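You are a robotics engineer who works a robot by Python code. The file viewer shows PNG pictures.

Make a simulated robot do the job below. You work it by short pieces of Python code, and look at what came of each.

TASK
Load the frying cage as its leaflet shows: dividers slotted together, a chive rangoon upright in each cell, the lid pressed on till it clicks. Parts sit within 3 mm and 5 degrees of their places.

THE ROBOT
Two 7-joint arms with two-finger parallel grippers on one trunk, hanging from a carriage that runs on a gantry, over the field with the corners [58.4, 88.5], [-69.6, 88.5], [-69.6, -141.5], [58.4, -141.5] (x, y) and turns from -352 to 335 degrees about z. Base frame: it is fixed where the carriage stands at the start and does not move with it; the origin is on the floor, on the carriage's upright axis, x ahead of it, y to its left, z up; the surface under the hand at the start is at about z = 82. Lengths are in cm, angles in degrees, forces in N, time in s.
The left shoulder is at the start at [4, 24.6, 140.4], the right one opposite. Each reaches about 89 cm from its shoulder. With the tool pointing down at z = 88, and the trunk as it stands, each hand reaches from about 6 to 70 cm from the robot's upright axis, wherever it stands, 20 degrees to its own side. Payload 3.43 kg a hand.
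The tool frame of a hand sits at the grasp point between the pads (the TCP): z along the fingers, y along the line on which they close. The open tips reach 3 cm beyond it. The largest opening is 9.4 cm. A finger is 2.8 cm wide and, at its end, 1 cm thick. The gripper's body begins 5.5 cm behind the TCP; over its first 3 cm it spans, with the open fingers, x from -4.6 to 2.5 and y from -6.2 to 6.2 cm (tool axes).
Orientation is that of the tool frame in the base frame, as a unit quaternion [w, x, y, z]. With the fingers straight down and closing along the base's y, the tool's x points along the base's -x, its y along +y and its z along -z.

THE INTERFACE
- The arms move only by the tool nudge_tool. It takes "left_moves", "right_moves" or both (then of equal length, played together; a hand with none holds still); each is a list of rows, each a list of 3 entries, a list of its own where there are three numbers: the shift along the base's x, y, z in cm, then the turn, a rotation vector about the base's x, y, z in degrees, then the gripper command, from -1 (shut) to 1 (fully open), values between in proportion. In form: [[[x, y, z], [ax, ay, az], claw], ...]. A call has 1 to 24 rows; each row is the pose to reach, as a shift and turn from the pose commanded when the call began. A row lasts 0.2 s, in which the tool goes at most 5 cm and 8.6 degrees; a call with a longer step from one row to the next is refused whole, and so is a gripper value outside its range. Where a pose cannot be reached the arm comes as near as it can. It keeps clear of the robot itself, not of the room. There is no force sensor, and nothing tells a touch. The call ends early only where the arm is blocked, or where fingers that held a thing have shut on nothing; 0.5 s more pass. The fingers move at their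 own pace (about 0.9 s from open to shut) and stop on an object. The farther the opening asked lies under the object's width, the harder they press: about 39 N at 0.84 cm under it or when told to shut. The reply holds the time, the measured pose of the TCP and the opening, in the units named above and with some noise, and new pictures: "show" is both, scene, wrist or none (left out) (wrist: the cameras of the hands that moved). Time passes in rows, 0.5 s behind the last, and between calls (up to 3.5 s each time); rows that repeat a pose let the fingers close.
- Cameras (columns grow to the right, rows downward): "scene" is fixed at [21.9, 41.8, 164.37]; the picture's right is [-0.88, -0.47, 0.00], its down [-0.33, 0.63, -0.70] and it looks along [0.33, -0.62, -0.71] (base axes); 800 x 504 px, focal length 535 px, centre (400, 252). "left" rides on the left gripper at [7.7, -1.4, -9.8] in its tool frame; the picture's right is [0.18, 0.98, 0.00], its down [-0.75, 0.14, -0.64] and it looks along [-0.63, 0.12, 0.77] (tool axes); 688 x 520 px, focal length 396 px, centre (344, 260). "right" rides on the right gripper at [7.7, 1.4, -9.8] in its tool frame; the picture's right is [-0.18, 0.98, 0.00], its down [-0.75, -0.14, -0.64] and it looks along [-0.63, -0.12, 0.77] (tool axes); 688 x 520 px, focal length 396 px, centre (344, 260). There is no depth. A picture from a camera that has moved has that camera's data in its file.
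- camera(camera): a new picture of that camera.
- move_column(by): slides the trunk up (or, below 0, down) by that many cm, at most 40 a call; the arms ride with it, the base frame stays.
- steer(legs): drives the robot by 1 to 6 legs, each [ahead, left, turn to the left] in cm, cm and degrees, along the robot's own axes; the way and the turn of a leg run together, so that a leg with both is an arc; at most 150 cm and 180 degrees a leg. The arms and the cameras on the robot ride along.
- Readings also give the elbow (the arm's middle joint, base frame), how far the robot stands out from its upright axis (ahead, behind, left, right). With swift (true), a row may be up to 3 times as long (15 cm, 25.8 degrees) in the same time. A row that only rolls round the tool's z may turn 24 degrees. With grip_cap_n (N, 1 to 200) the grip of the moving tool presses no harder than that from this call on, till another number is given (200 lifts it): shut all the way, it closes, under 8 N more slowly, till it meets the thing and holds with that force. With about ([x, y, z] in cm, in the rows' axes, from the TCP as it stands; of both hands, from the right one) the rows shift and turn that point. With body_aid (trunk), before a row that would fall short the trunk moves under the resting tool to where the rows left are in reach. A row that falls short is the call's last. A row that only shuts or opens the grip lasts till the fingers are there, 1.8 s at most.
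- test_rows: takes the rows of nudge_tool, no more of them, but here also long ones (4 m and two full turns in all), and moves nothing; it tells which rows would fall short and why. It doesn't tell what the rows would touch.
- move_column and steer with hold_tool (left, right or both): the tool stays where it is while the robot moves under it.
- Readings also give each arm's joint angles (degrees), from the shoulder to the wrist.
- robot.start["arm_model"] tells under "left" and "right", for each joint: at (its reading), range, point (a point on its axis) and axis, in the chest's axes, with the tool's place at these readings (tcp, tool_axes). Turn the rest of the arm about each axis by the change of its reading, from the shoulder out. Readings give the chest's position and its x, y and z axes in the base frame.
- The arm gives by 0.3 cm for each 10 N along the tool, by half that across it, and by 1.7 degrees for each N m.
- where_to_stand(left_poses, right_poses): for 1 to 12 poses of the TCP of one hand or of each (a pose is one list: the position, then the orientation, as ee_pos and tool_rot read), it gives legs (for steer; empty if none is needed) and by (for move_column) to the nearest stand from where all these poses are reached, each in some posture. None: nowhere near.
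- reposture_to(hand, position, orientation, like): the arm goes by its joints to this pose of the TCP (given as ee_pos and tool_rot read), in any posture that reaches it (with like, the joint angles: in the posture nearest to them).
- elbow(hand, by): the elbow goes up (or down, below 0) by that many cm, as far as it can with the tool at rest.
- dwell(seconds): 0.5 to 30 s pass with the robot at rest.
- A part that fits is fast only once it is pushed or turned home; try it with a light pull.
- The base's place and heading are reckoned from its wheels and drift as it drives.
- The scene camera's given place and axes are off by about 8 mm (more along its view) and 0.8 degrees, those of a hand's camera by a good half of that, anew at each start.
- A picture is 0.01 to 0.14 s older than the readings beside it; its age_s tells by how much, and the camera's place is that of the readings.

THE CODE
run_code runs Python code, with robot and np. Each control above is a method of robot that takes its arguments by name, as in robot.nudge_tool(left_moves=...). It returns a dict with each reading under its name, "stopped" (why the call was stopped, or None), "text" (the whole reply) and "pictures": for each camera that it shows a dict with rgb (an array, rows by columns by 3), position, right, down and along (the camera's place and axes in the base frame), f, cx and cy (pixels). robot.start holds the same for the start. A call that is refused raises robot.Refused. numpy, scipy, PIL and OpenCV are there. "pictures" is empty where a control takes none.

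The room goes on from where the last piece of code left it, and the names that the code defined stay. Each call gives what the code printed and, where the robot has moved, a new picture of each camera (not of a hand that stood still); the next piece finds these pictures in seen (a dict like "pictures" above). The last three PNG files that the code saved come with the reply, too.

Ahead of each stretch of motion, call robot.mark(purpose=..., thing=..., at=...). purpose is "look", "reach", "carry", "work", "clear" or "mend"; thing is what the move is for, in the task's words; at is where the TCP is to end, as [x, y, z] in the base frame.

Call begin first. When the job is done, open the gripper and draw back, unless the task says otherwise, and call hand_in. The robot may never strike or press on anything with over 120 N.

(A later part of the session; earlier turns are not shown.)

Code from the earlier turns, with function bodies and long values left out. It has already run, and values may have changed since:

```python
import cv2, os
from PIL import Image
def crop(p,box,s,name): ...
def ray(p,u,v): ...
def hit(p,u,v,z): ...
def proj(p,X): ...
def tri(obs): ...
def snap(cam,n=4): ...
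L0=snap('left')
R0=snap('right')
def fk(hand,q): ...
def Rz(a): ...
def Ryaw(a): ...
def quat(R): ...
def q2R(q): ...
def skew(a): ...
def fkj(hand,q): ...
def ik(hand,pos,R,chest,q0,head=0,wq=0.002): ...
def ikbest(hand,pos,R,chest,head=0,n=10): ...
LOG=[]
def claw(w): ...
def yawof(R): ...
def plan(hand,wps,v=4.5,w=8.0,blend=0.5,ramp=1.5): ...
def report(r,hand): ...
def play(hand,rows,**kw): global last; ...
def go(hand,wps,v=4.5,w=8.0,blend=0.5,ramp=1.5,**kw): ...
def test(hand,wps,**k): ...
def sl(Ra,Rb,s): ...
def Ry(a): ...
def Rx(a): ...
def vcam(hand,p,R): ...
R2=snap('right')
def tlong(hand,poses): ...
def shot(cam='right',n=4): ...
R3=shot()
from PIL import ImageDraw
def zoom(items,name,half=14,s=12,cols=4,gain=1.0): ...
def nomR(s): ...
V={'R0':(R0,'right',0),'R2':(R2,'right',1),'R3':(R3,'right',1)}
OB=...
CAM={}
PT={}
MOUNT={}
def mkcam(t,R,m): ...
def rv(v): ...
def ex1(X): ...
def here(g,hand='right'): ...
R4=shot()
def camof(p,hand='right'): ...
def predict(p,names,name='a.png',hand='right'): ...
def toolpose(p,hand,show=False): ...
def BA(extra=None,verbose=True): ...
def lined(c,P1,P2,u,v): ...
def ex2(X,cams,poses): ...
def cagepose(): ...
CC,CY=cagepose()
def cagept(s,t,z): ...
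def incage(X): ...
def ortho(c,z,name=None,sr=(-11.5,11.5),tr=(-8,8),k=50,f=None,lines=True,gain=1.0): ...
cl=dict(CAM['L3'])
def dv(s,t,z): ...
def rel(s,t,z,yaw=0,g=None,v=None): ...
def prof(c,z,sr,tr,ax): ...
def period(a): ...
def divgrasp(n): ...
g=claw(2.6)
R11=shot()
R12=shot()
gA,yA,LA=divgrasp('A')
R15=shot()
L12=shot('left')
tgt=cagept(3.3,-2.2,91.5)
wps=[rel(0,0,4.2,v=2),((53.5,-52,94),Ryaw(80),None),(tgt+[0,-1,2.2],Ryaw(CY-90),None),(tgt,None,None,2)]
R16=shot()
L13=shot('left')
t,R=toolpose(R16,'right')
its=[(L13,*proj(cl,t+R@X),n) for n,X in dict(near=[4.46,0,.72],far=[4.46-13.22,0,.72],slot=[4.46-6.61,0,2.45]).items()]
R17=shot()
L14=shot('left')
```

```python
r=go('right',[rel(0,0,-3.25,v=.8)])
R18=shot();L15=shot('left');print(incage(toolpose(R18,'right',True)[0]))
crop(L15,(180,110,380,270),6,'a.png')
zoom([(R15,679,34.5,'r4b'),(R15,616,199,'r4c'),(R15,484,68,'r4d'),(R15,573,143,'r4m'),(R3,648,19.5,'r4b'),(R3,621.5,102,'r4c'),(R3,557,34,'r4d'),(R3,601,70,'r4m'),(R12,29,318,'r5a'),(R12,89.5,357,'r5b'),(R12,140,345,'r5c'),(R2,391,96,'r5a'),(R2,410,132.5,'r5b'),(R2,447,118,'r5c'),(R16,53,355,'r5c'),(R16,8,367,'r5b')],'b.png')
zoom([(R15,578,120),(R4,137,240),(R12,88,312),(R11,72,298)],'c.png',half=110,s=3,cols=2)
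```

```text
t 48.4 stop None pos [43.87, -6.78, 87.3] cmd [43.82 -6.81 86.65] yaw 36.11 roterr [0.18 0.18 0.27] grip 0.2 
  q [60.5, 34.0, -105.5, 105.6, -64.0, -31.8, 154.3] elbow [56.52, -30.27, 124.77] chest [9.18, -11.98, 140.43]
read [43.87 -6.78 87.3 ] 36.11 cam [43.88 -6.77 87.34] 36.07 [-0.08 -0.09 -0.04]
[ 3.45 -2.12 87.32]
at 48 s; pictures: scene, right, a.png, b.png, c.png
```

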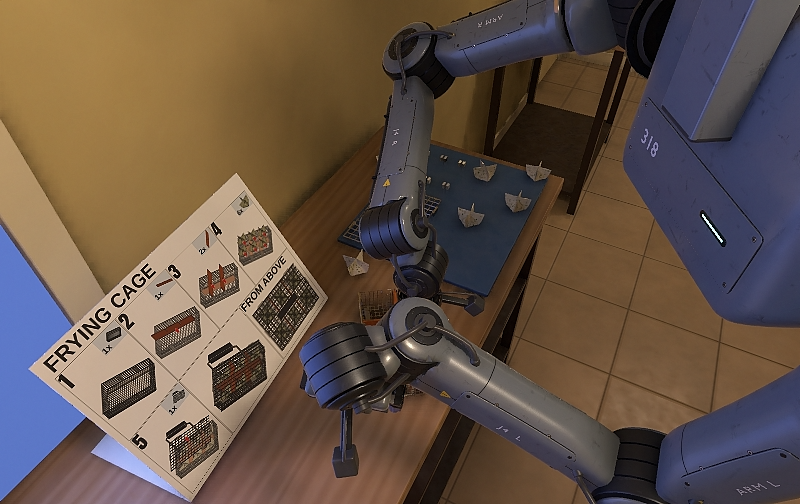

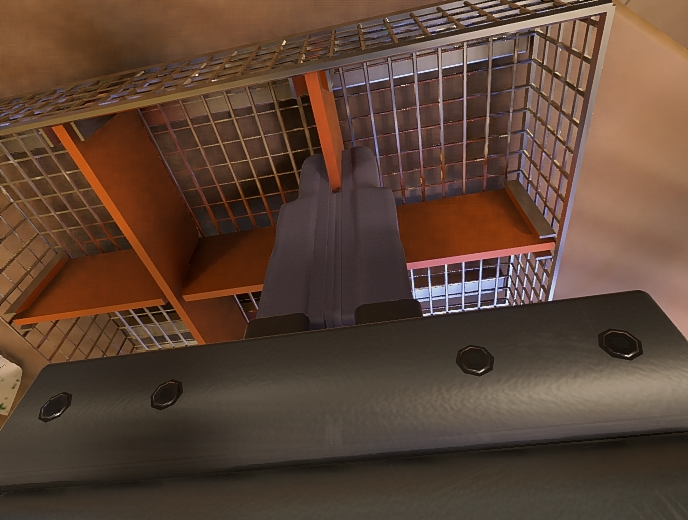

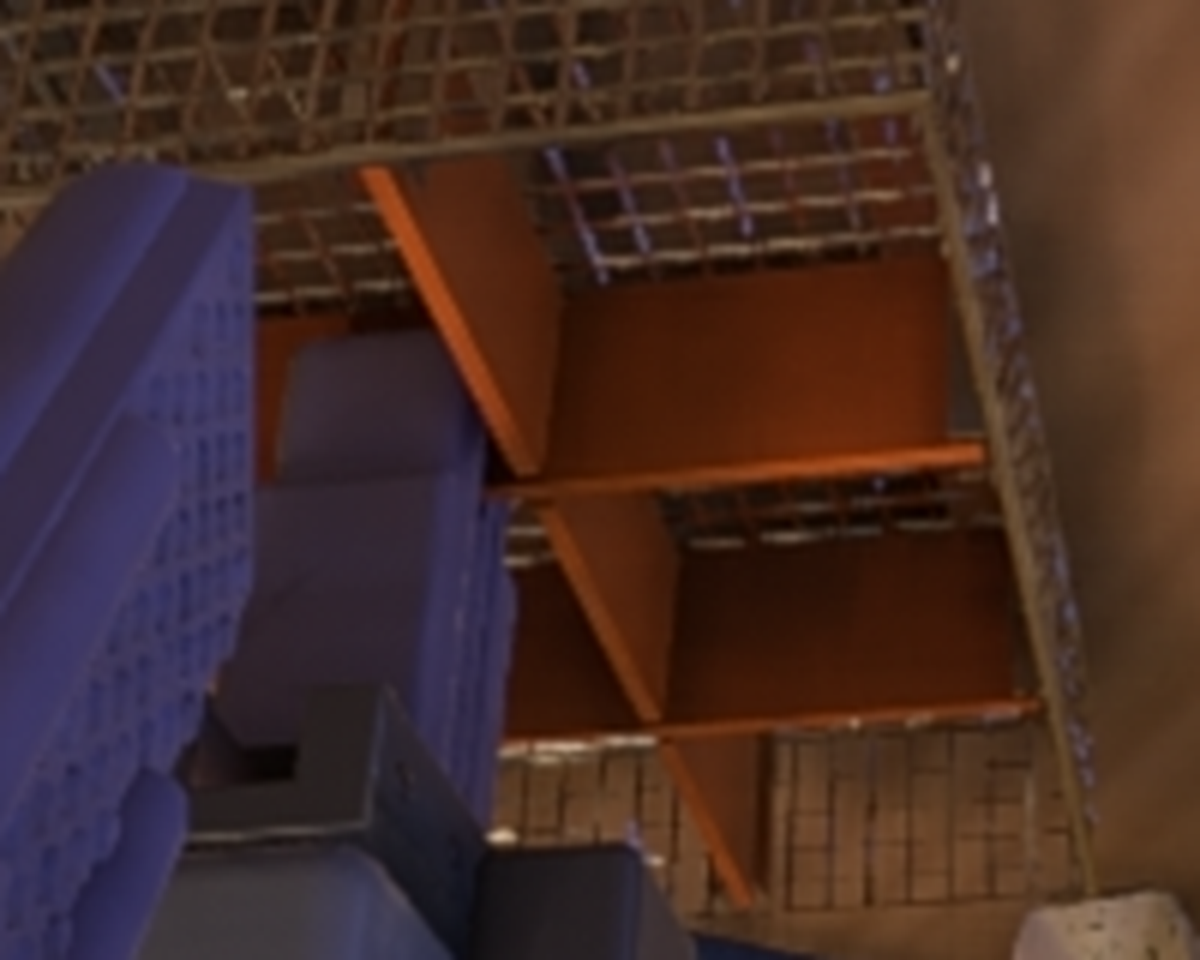

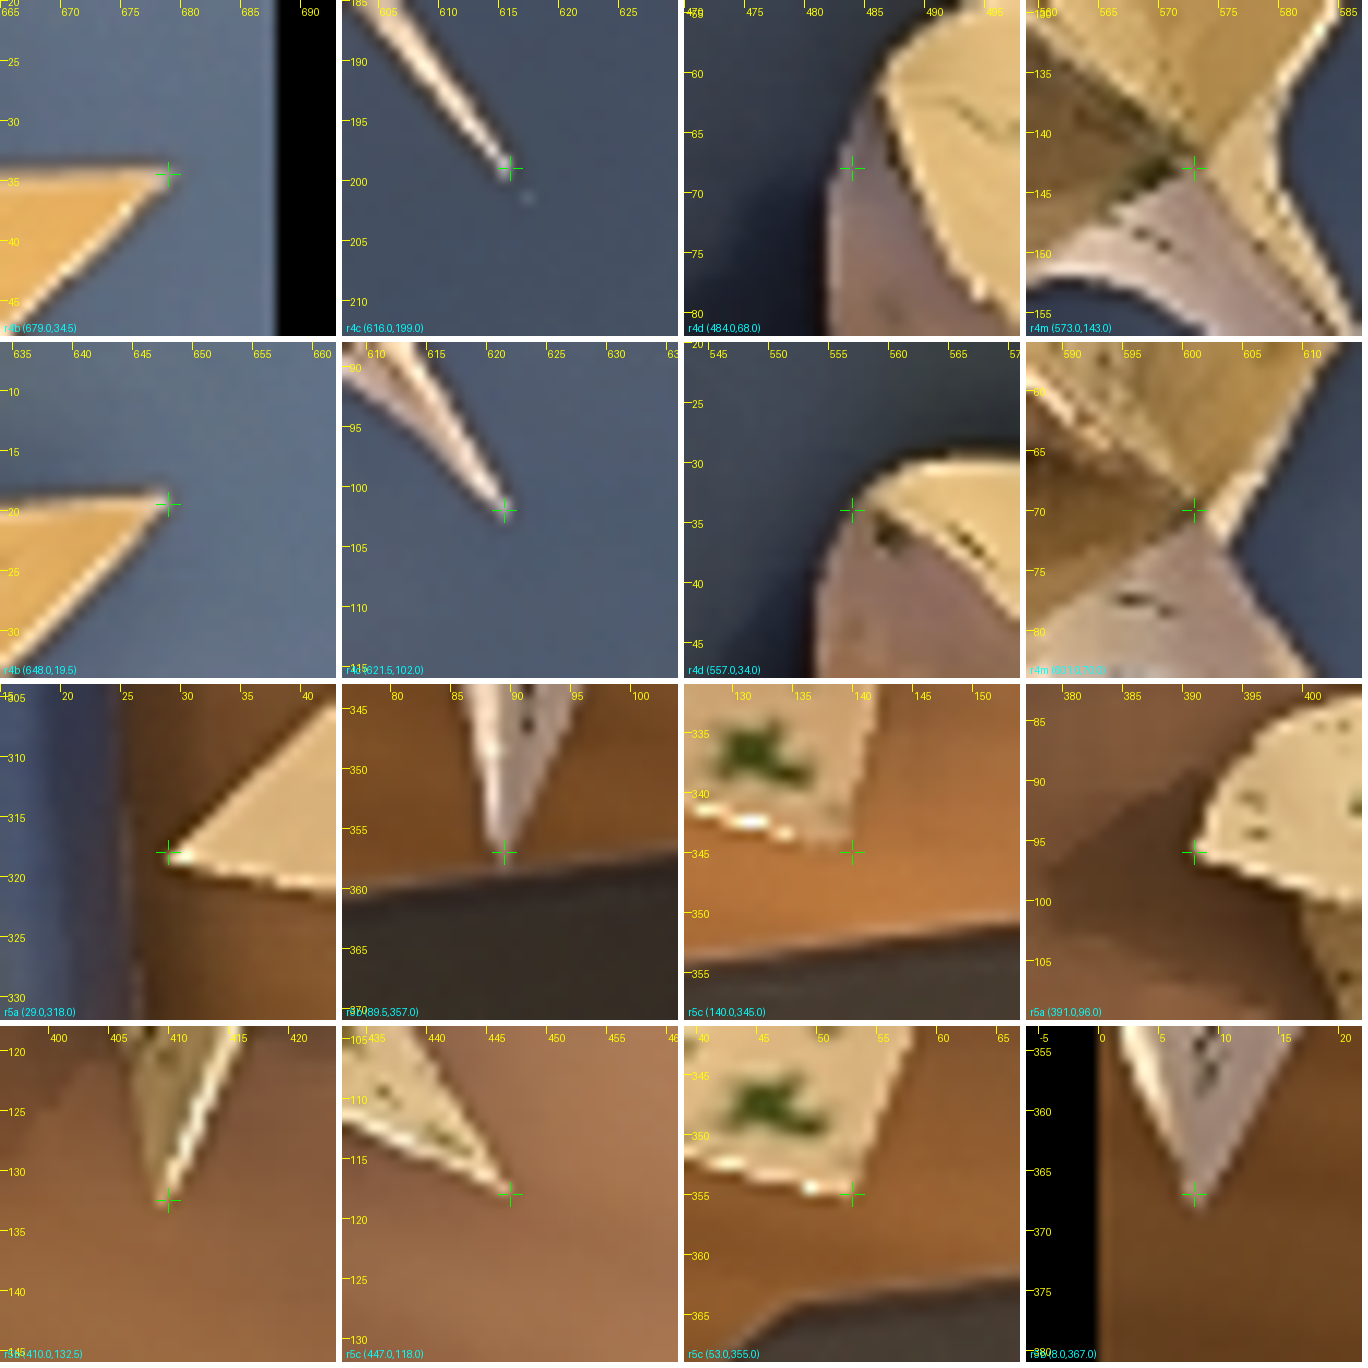

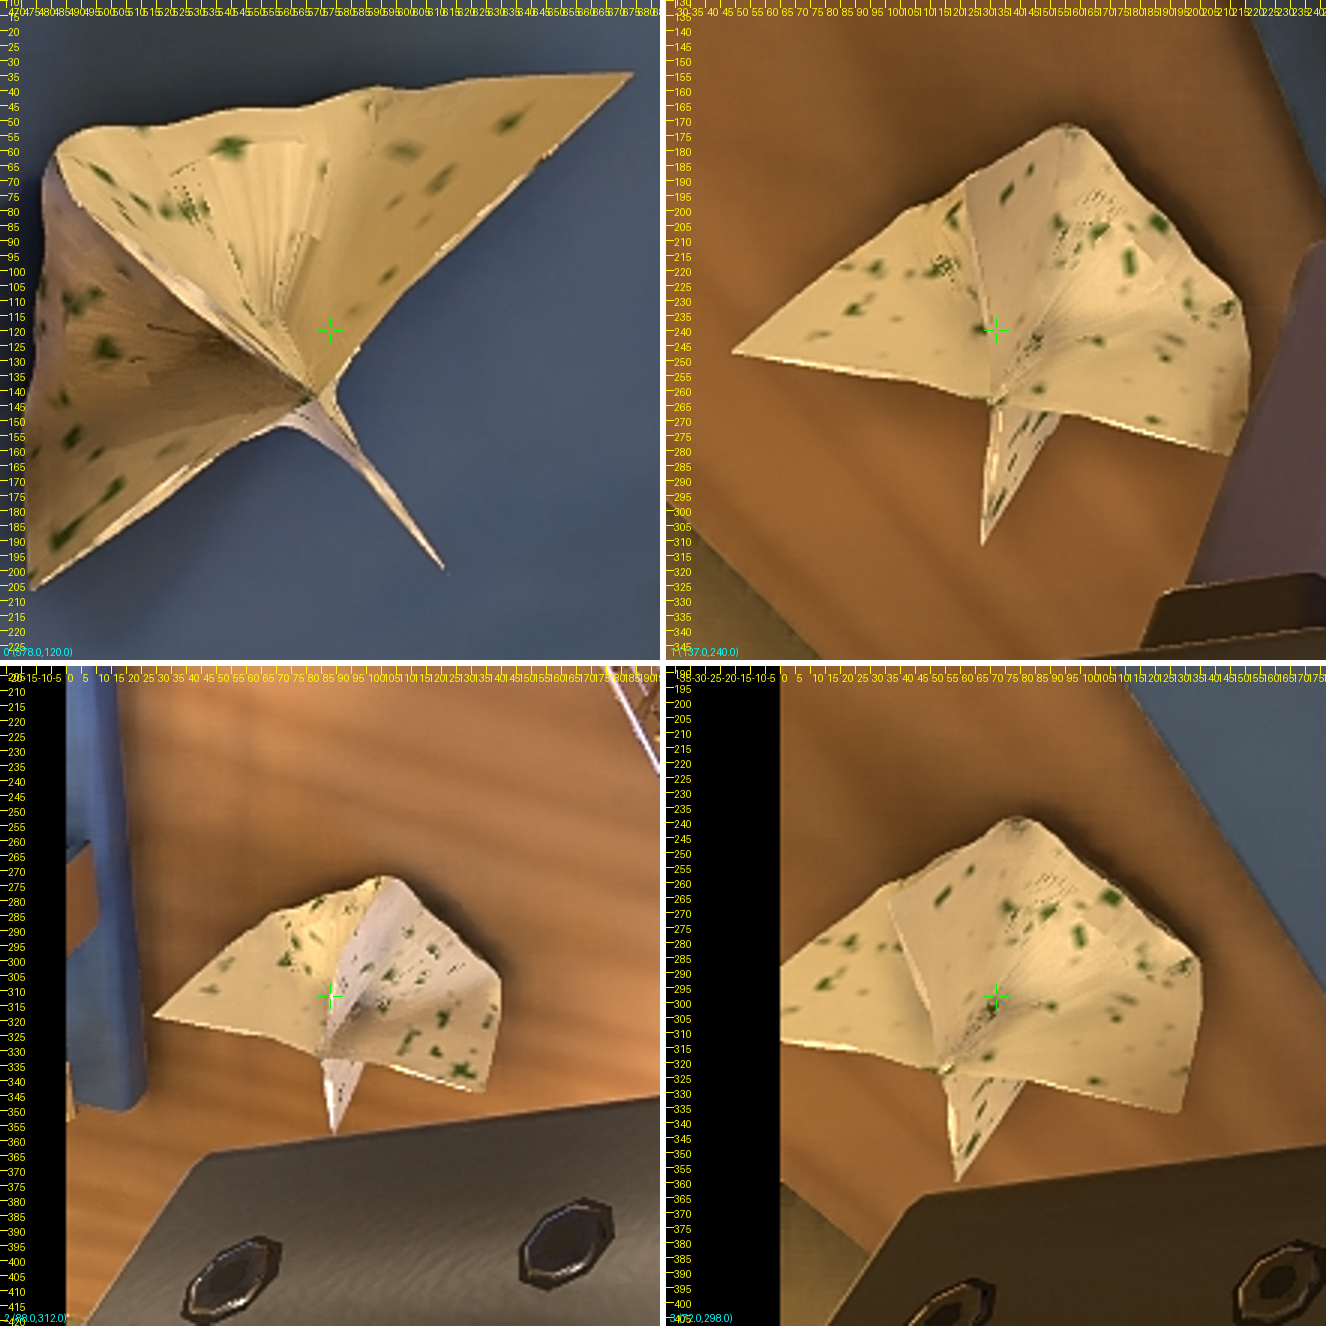

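```python
OB['R15'].update(r4b=(679.3,34.3),r4c=(616.5,200),r4m=(573.2,142.3));OB['R3'].update(r4b=(648.2,19.2),r4c=(621.7,102.2),r4m=(601.3,70.3))
V['R12']=(R12,'right',1);V['R16']=(R16,'right',1)
OB['R12']=dict(r5a=(28.8,318.3),r5b=(89.5,358),r5c=(139.2,344.3),cageD=(110,73),cageB=(648.5,287.5));OB['R2'].update(r5a=(391,96.3),r5b=(409.4,133),r5c=(447,118));OB['R16']=dict(r5c=(53,355.2),r5b=(8.2,368.3),cageB=(509.5,298),cageA=(142,345))
OB['R4'].update(r6a=(48.8,247.3),r6m=(137,263.5));OB['R2']['r6a']=(16,108.8);OB['R11']['r6m']=(55.5,322.5)
OB['L0']['r5a']=(124.5,157.8)
sd=BA(ex2)
for n in sd:
    if n[0]=='r' or n[0]=='l': print(n,PT[n],sd[n])
cagepose()
def planehit(c,u,v,s):
    o,d=ray(c,u,v);n=dv(1,0,0);return incage(o+d*((cagept(s,0,0)-o)@n)/(d@n))
print('A',planehit(cl,180+950/6,110+455/6,3.42),planehit(cl,180+540/6,110+488/6,3.42),'B',planehit(cl,180+1010/6,110+706/6,-3.33),planehit(cl,180+660/6,110+729/6,-3.33))
crop(R0,(95,95,405,220),4.4,'a.png')
```

```text
R0 rms 0.23 [-0.02  0.01  0.    0.02  0.02 -0.  ] []
R2 rms 0.18 [-0.01  0.03  0.03  0.02 -0.01  0.03] []
R3 rms 0.31 [-0.01 -0.    0.06  0.03 -0.03  0.04] [('r6b', array([-0.4,  1.4]))]
R4 rms 0.12 [ 0.03  0.01 -0.05 -0.02  0.02 -0.03] []
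R6 rms 0.29 [ 0.04 -0.07 -0.06 -0.02 -0.01 -0.03] []
L0 rms 0.18 [-0.03 -0.06 -0.01 -0.04  0.02  0.02] []
L1 rms 0.44 [ 0.05  0.05  0.06 -0.03 -0.06  0.04] []
L3 rms 0.25 [-0.05  0.01 -0.02 -0.01  0.01 -0.04] []
R11 rms 0.18 [-0.01  0.09 -0.06 -0.01 -0.01  0.01] []
R15 rms 0.12 [-0.01 -0.03  0.06 -0.    0.04  0.01] []
R12 rms 0.17 [ 0.01  0.02  0.03  0.02 -0.01 -0.01] []
R16 rms 0.35 [ 0.03 -0.04 -0.04 -0.03  0.   -0.04] []
right f 1 -1 [ 2.27 -0.32]
right f 1 1 [-2.32  0.82]
extra max 1.0 22 26
mountR [-0.76 -0.12  0.42 -0.06 -0.12  0.08] +- [0.03 0.02 0.06 0.06 0.08 0.06] 
mountL [-0.06 -0.27 -0.21  0.2   0.22 -0.5 ] odo [-0.09 -0.04  0.08] tool [ 1.39  2.98  2.44 -6.31  3.9   2.14]
lid2 [ 57.87 -47.6   83.96] [0.05 0.06 0.08]
lid1 [ 71.78 -47.42  83.96] [0.04 0.05 0.08]
r4 [ 55.3  -60.27  85.92] [0.04 0.04 0.08]
lid3 [ 71.52 -26.75  83.97] [0.06 0.06 0.09]
r6b [ 79.2  -54.54  84.94] [0.05 0.05 0.08]
r5a [ 65.32 -24.29  84.89] [0.05 0.05 0.08]
r5b [ 67.95 -20.84  84.88] [0.06 0.05 0.08]
r5c [ 65.11 -18.1   84.86] [0.06 0.04 0.08]
r6a [ 80.39 -58.3   84.97] [0.06 0.05 0.09]
r6 [ 74.97 -55.45  84.88] [0.06 0.07 0.09]
r4b [ 50.62 -64.33  85.71] [0.3  0.14 0.45]
r4c [ 51.09 -59.83  85.99] [0.1  0.1  0.15]
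r4m [ 52.85 -62.12  86.12] [0.1  0.09 0.19]
r6m [ 77.6  -57.02  84.99] [0.11 0.09 0.12]
cage [47.6  -8.31 86.56] 125.86388011111889 20.379978623934655 13.570874505001417
A [ 3.42  6.03 86.37] [ 3.42 -0.02 86.32] B [-3.33  6.02 86.42] [-3.33 -0.   86.36]
at 48 s; pictures: a.png
```

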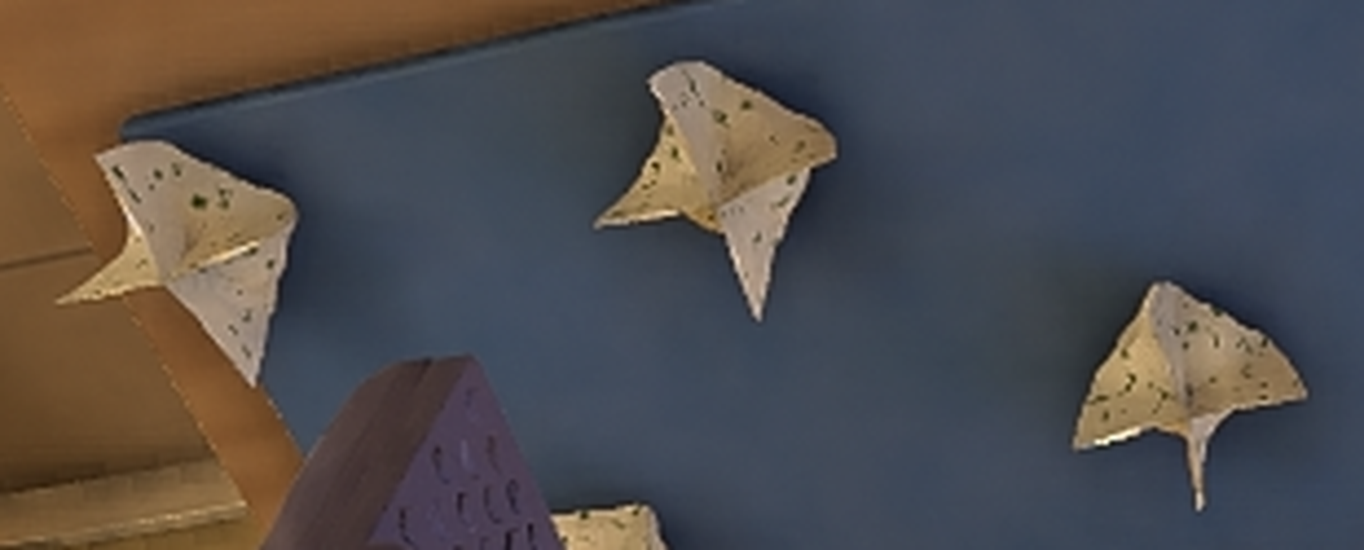

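```python
src=np.float32([[250+97/3,160+93/3],[250+487/3,160+129/3],[250+486/3,160+378/3],[250+68/3,160+344/3]])
k=60;dst=np.float32([[1,1],[21.7,1],[21.7,14.9],[1,14.9]])*k
H=cv2.getPerspectiveTransform(src,dst)
im=cv2.warpPerspective(L0['rgb'],H,(int(22.7*k),int(15.9*k)),flags=cv2.INTER_CUBIC)
im=(255*(im/255.)**.5).astype(np.uint8);im=Image.fromarray(im);d=ImageDraw.Draw(im)
for s in (-6.75,0,6.75):
    for t in (-3.38,3.38):
        x=(11.35+s)*k;y=(7.95+t)*k;d.rectangle([x-2.15*k,y-2.15*k,x+2.15*k,y+2.15*k],outline=(0,255,255));d.ellipse([x-4,y-4,x+4,y+4],fill=(0,255,255))
im.save('a.png')
c=CAM['R0']
for n,pts_ in dict(r1=[(1075,447),(1201,512),(1307,397),(1188,418)],r2=[(596,227),(759,322),(650,78),(722,207)],r3=[(55,303),(254,387),(97,156),(167,282)]).items():
    X=np.array([hit(c,95+a/4.4,95+b/4.4,85.92) for a,b in pts_]);m=X[3]
    print(n,X[:,:2].tolist() and m,[(np.linalg.norm(x-m).round(2),np.degrees(np.arctan2(*(x-m)[1::-1])).round(1)) for x in X[:3]])
```

```text
r1 [ 49.72 -44.85  85.92] [(np.float64(2.99), np.float64(-84.3)), (np.float64(2.86), np.float64(-1.8)), (np.float64(3.03), np.float64(90.7))]
r2 [ 42.17 -54.66  85.92] [(np.float64(3.06), np.float64(-91.5)), (np.float64(2.97), np.float64(-1.0)), (np.float64(3.21), np.float64(-169.1))]
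r3 [ 41.5  -68.32  85.92] [(np.float64(2.94), np.float64(-90.0)), (np.float64(3.07), np.float64(12.4)), (np.float64(3.14), np.float64(179.2))]
at 48 s; pictures: a.png
```

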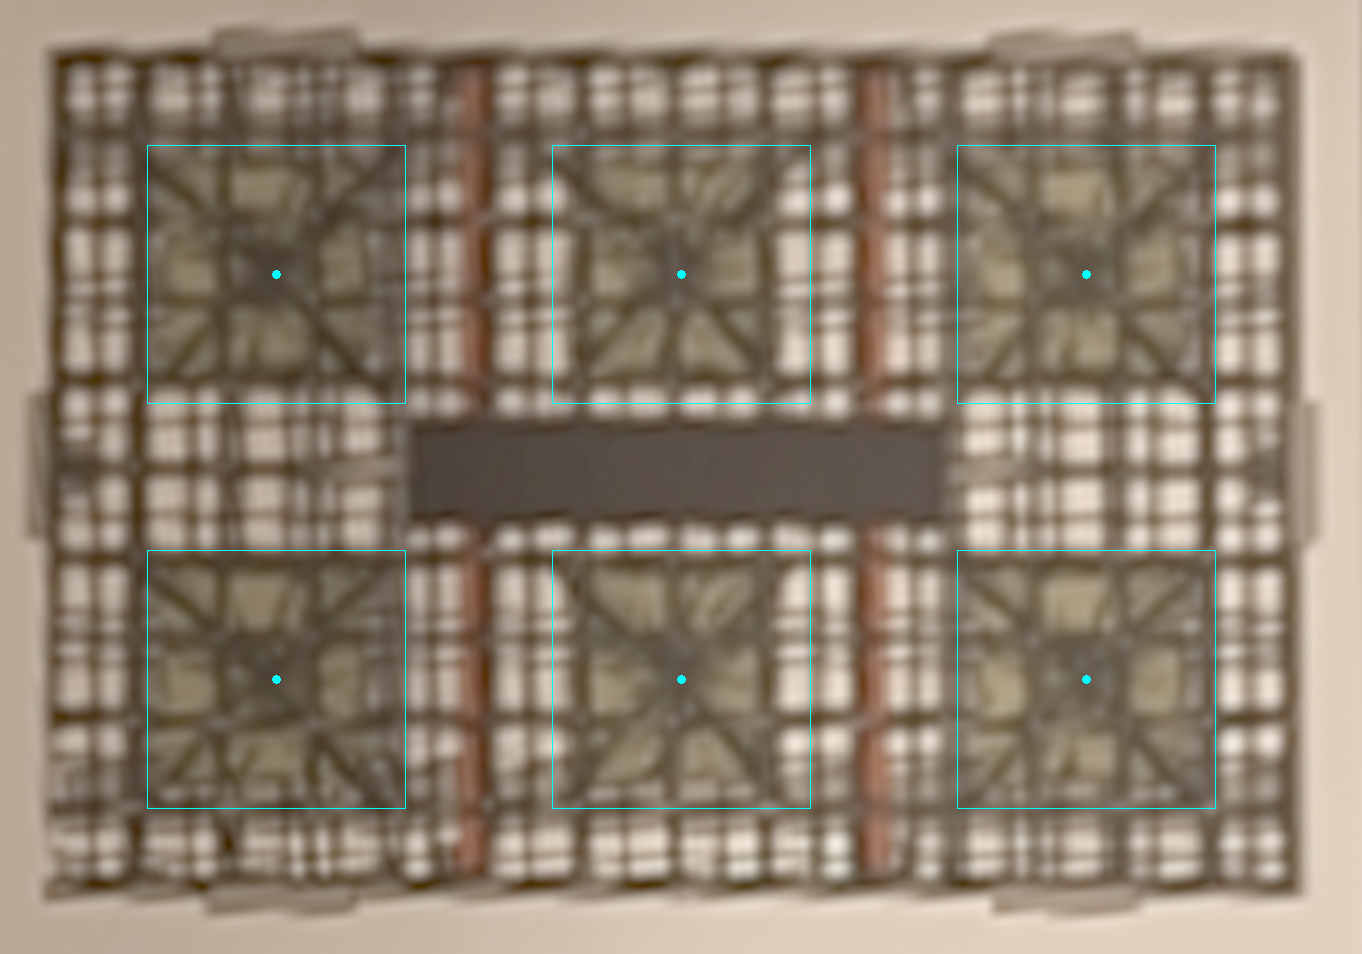

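```python
CC,CY=cagepose();TC=mkcam(np.zeros(3),np.eye(3),MOUNT['right']);cl=dict(CAM['L3'])
m=hit(CAM['R12'],85.5,331,84.98);print(m,hit(CAM['R2'],419,104,84.98))
print([(np.linalg.norm((PT[n]-m)[:2]).round(2),np.degrees(np.arctan2(*(PT[n]-m)[1::-1])).round(1)) for n in ['r5a','r5b','r5c']])
fw=lambda s,t,z: np.array([65.2+s,-21.2-t,z])
ims=[ortho(CAM[k],84.9,None,(-4,4),(-4,4),55,fw,False) for k in ['R2','R12','L0']]
M=Image.new('RGB',(1320,440))
for i,im in enumerate(ims): M.paste(im,(440*i,0))
M.save('a.png')
```

```text
cage [47.6  -8.31 86.56] 125.86388011111889 20.379978623934655 13.570874505001417
[ 64.98 -21.19  84.98] [ 64.92 -21.42  84.98]
[(np.float64(3.13), np.float64(-83.7)), (np.float64(2.99), np.float64(6.7)), (np.float64(3.09), np.float64(87.6))]
at 48 s; pictures: a.png
```

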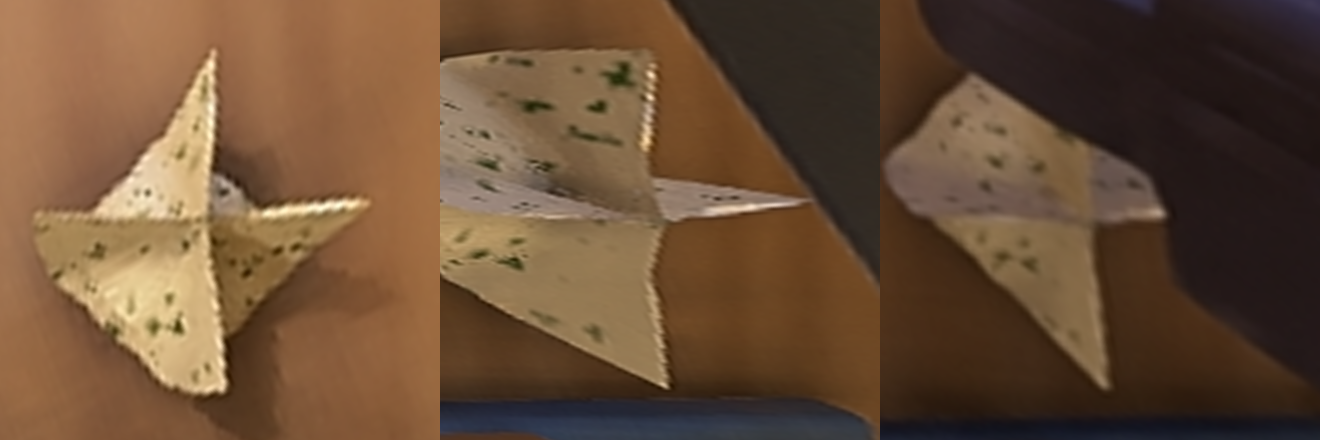

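```python
robot.mark(purpose='clear',thing='second cross divider',at=cagept(3.4,-2.1,92).tolist())
r=play('right',[[[0,0,.6],[0,0,0],-1],[[0,0,.6],[0,0,0],claw(5.6)]])
G=np.array([65.02,-21.09,86.3])
robot.mark(purpose='reach',thing='chive rangoon 1',at=G.tolist())
wps=[rel(0,0,5,v=3),(G+[0,0,5.5],Ryaw(137.2),None),(G,None,None,2)]
test('right',wps,blend=.5)
r=go('right',wps,blend=.5)
R19=shot();toolpose(R19,'right',True);L16=shot('left')
def toolview(p,z,name=None,k=80,half=4):
    c=dict(TC);c['rgb']=p['rgb']
    im=ortho(c,z,None,(-half,half),(-half,half),k,lambda s,t,z:np.array([-t,s,z]),False);d=ImageDraw.Draw(im)
    for i in range(-half,half+1):
        for j in range(-half,half+1):
            x=(i+half)*k;y=(j+half)*k;q=6 if i==j==0 else 2
            d.line([(x-q,y),(x+q,y)],fill=(0,255,0));d.line([(x,y-q),(x,y+q)],fill=(0,255,0))
    if name: im.save(name)
    return im
toolview(R19,1.4,'a.png');crop(L16,(140,70,400,290),5,'b.png')
```

```text
t 49.7 stop None pos [43.78, -6.84, 87.01] cmd [43.82 -6.81 87.25] yaw 35.75 roterr [ 0.07  0.14 -0.09] grip 5.62 
  q [60.4, 34.0, -105.4, 105.5, -64.1, -31.8, 154.5] elbow [56.44, -30.53, 125.06] chest [9.15, -11.94, 140.38]
19 every row is in reach
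t 54.0 stop None pos [65.1, -20.92, 86.16] cmd [ 65.02 -21.09  86.3 ] yaw 137.04 roterr [-0.19 -0.17 -0.16] grip 5.62 
  q [73.9, 52.6, -120.2, 87.2, -46.7, -7.9, 20.1] elbow [57.67, -40.18, 132.53] chest [9.14, -11.95, 140.37]
read [ 65.1  -20.92  86.16] 137.04 cam [ 65.21 -21.02  86.04] 137.14 [-0.03  0.13  0.1 ]
at 54 s; pictures: scene, right, a.png, b.png
```

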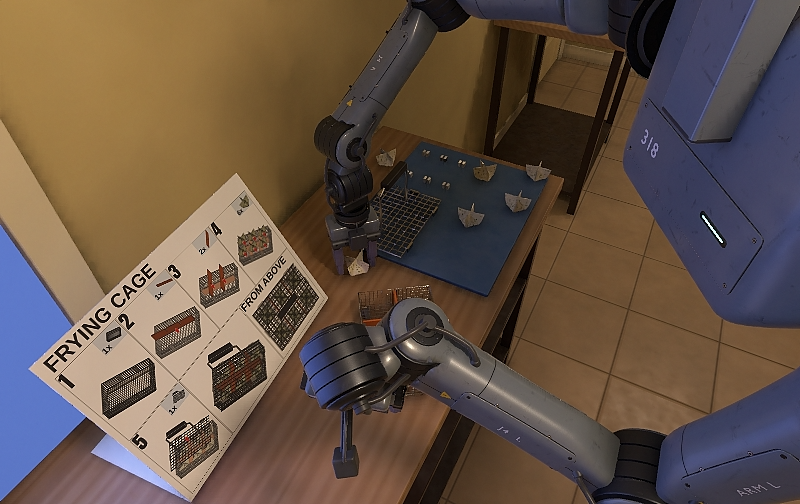

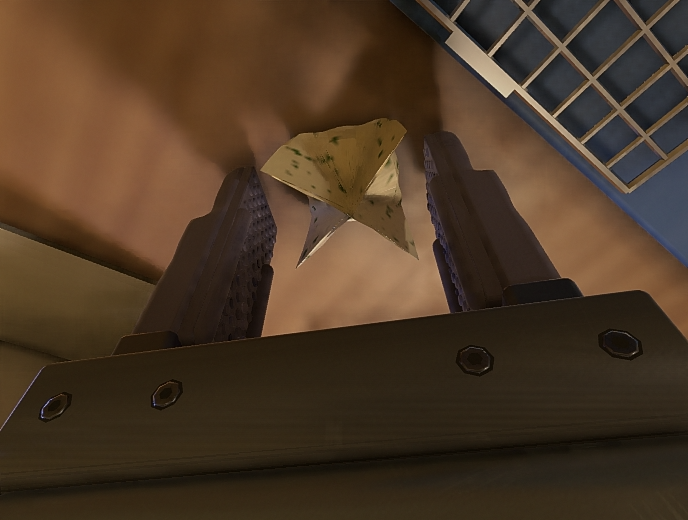

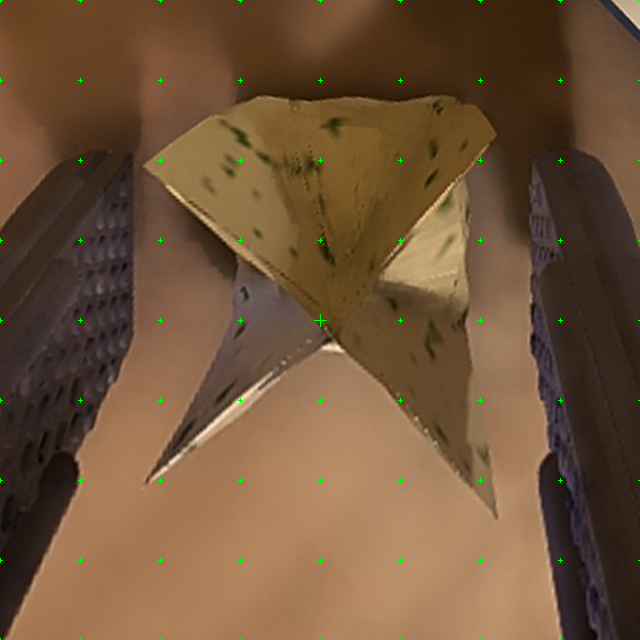

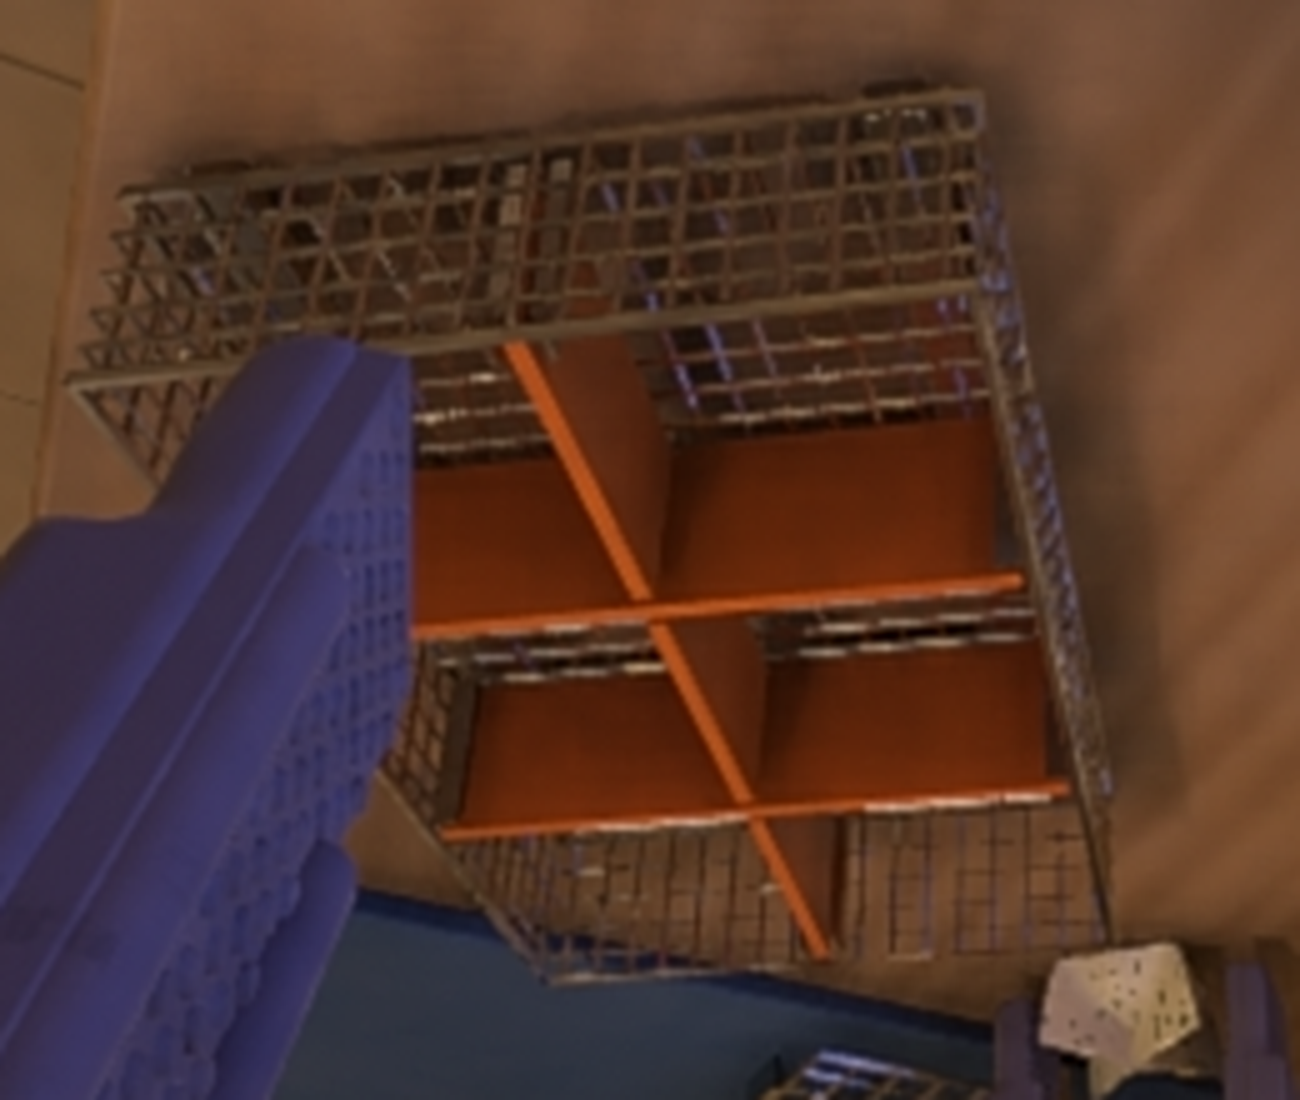

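```python
r=play('right',[[[0,0,0],[0,0,0],-1]],grip_cap_n=5)
R20=shot();toolpose(R20,'right',True)
toolview(R20,1.25,'a.png')
```

```text
t 56.1 stop None pos [65.05, -21.04, 86.25] cmd [ 65.02 -21.09  86.3 ] yaw 137.08 roterr [-0.   -0.   -0.12] grip 3.24 
  q [74.0, 52.7, -120.1, 87.3, -46.7, -7.6, 19.9] elbow [57.65, -40.2, 132.62] chest [9.15, -11.94, 140.37]
read [ 65.05 -21.04  86.25] 137.08 cam [ 65.11 -21.14  86.15] 137.11 [0.   0.08 0.04]
at 56 s; pictures: scene, right, a.png
```

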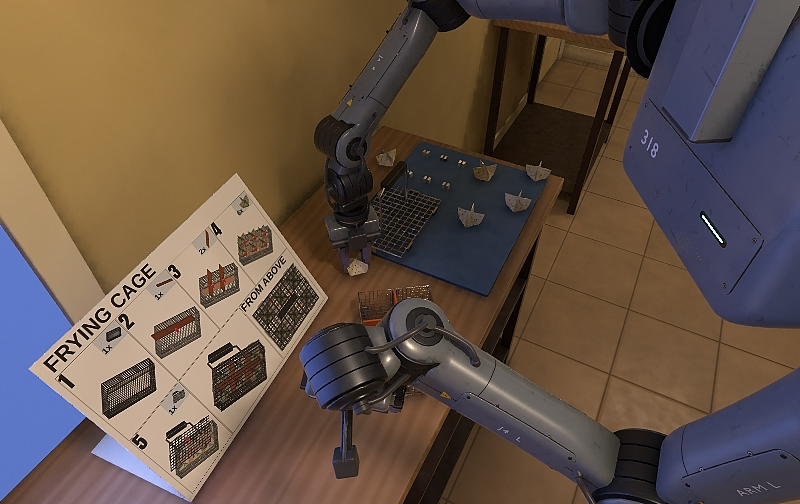

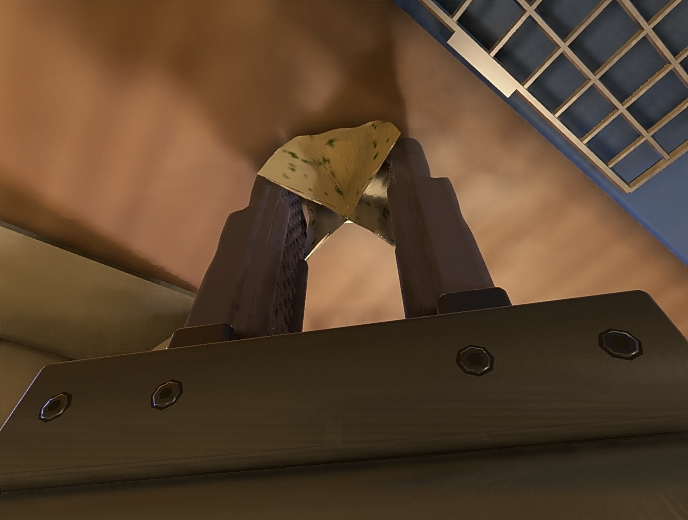

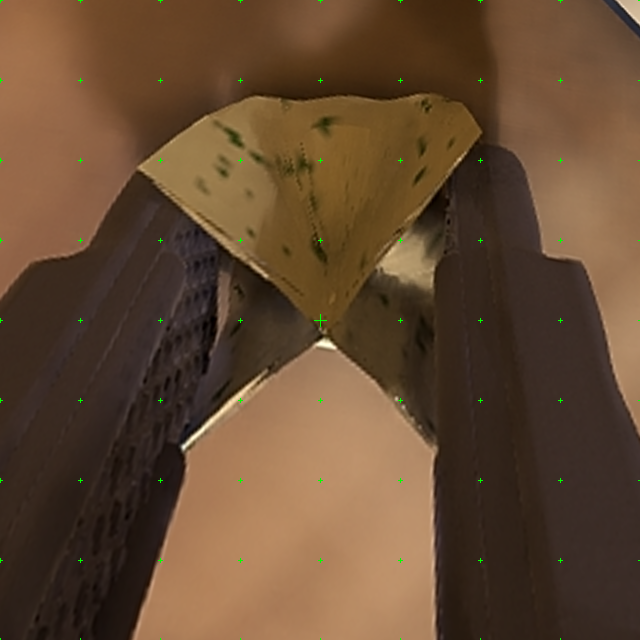

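```python
def cell(i,j,z): return cagept(6.76*i,3.39*j,z)
robot.mark(purpose='carry',thing='chive rangoon 1',at=cell(-1,1,87.2).tolist())
H1=cell(-1,1,91.9)+dv(-.07,-.2,0)
r=go('right',[rel(0,0,6.2,v=2.5),(H1+[0,0,.8],Ryaw(CY),None,3.5),(H1,None,None,1.5)],blend=.5)
R21=shot();print(incage(toolpose(R21,'right',True)[0]))
toolview(R21,1.32,'a.png');ortho(camof(R21),86.45,'b.png',sr=(-12,11))
```

```text
t 58.5 stop None pos [54.31, -12.05, 92.14] cmd [ 54.18 -11.98  91.9 ] yaw 126.00 roterr [-0.15 -0.05  0.14] grip 2.72 
  q [76.3, 46.4, -113.9, 107.3, -59.9, -18.7, 54.7] elbow [58.27, -36.12, 132.94] chest [9.19, -11.95, 140.34]
read [ 54.31 -12.05  92.14] 126.00 cam [ 54.4  -12.08  92.2 ] 126.05 [-0.06 -0.12  0.05]
[-7.    3.28 92.17]
at 59 s; pictures: scene, right, a.png, b.png
```

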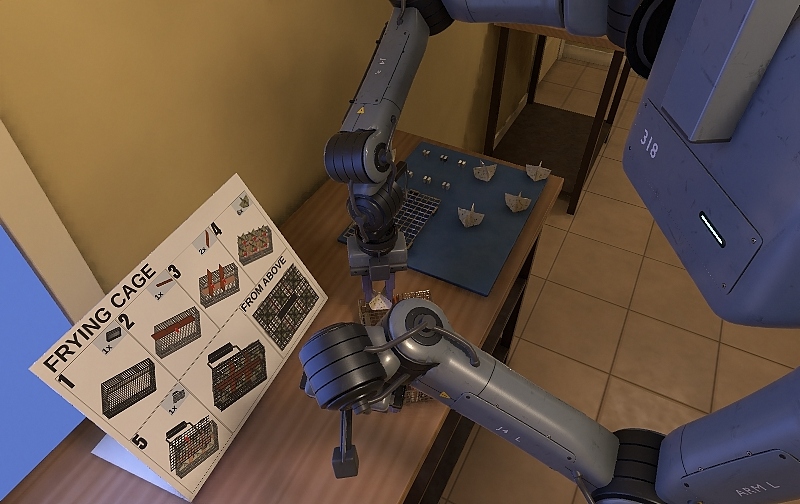

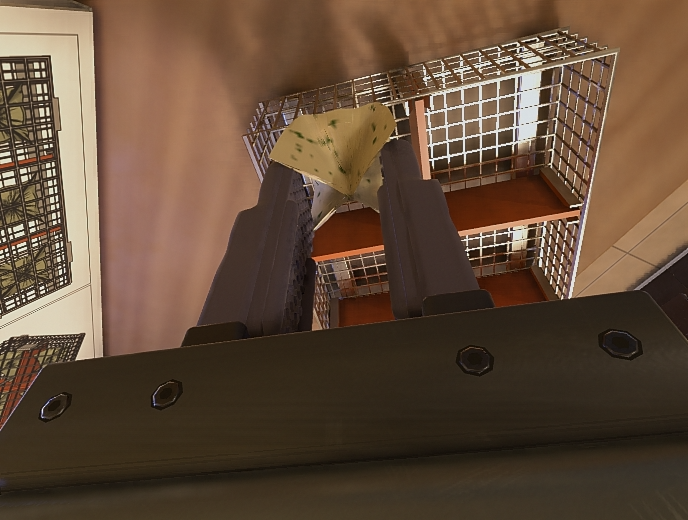

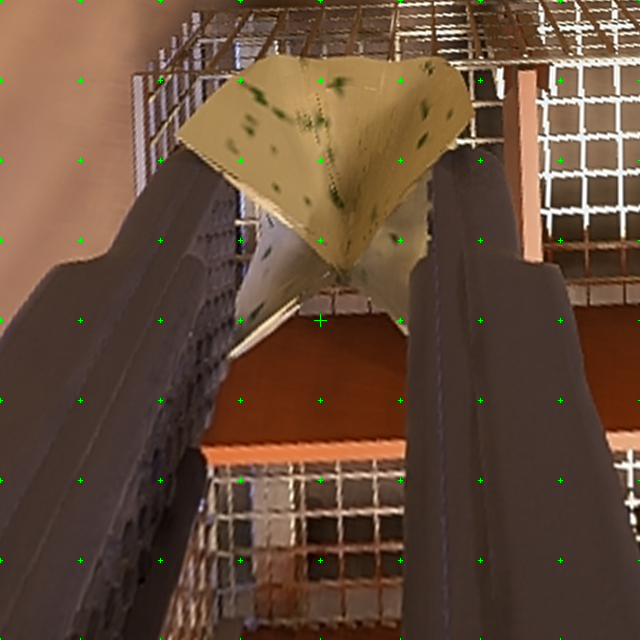

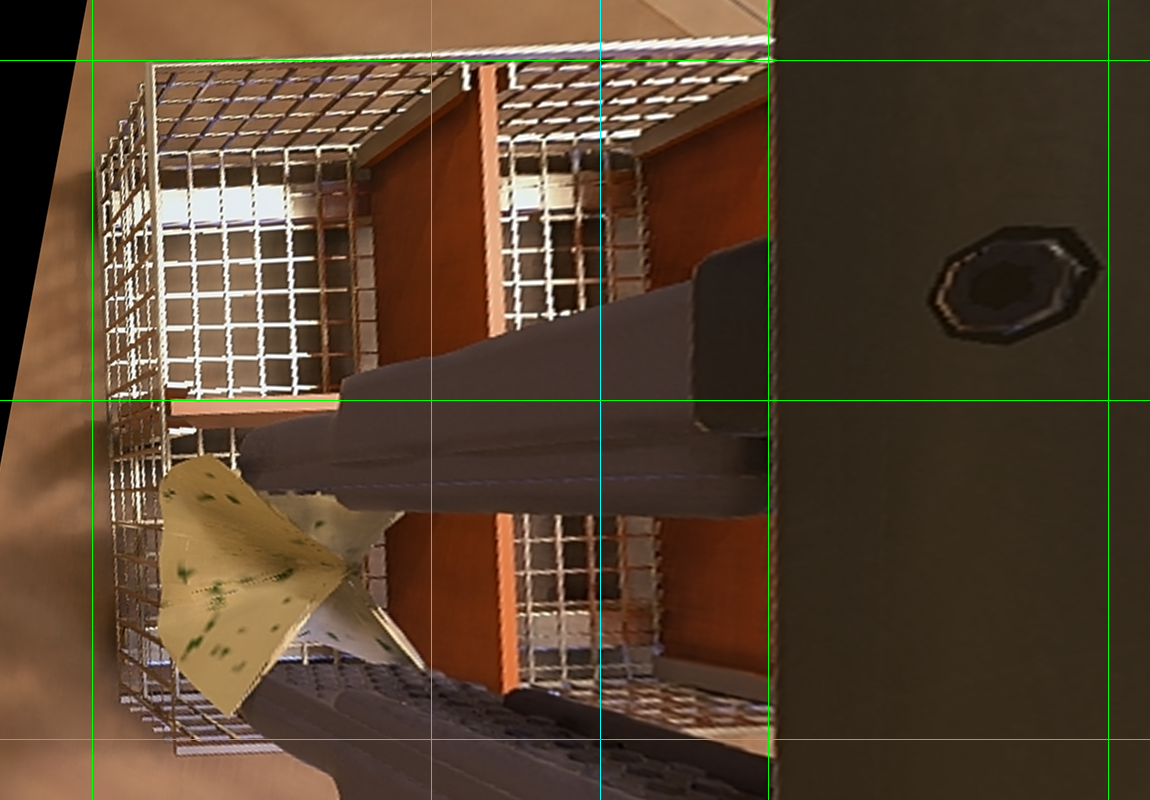

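```python
L17=shot('left');S3=snap('scene')
crop(L17,(130,60,420,340),4.5,'a.png');crop(S3,(345,245,445,335),10,'b.png')
crop(R21,(230,60,440,270),5.5,'c.png')
print(LOG[-1]['left_ee_pos'],LOG[-1]['left_tool_rot'],LOG[-1]['robot x, y, heading'])
```

```text
[43.56, 12.58, 101.35] [0.182, 0.583, 0.787, -0.084] [9.02, -12.1, 32.6]
at 59 s; pictures: a.png, b.png, c.png
```

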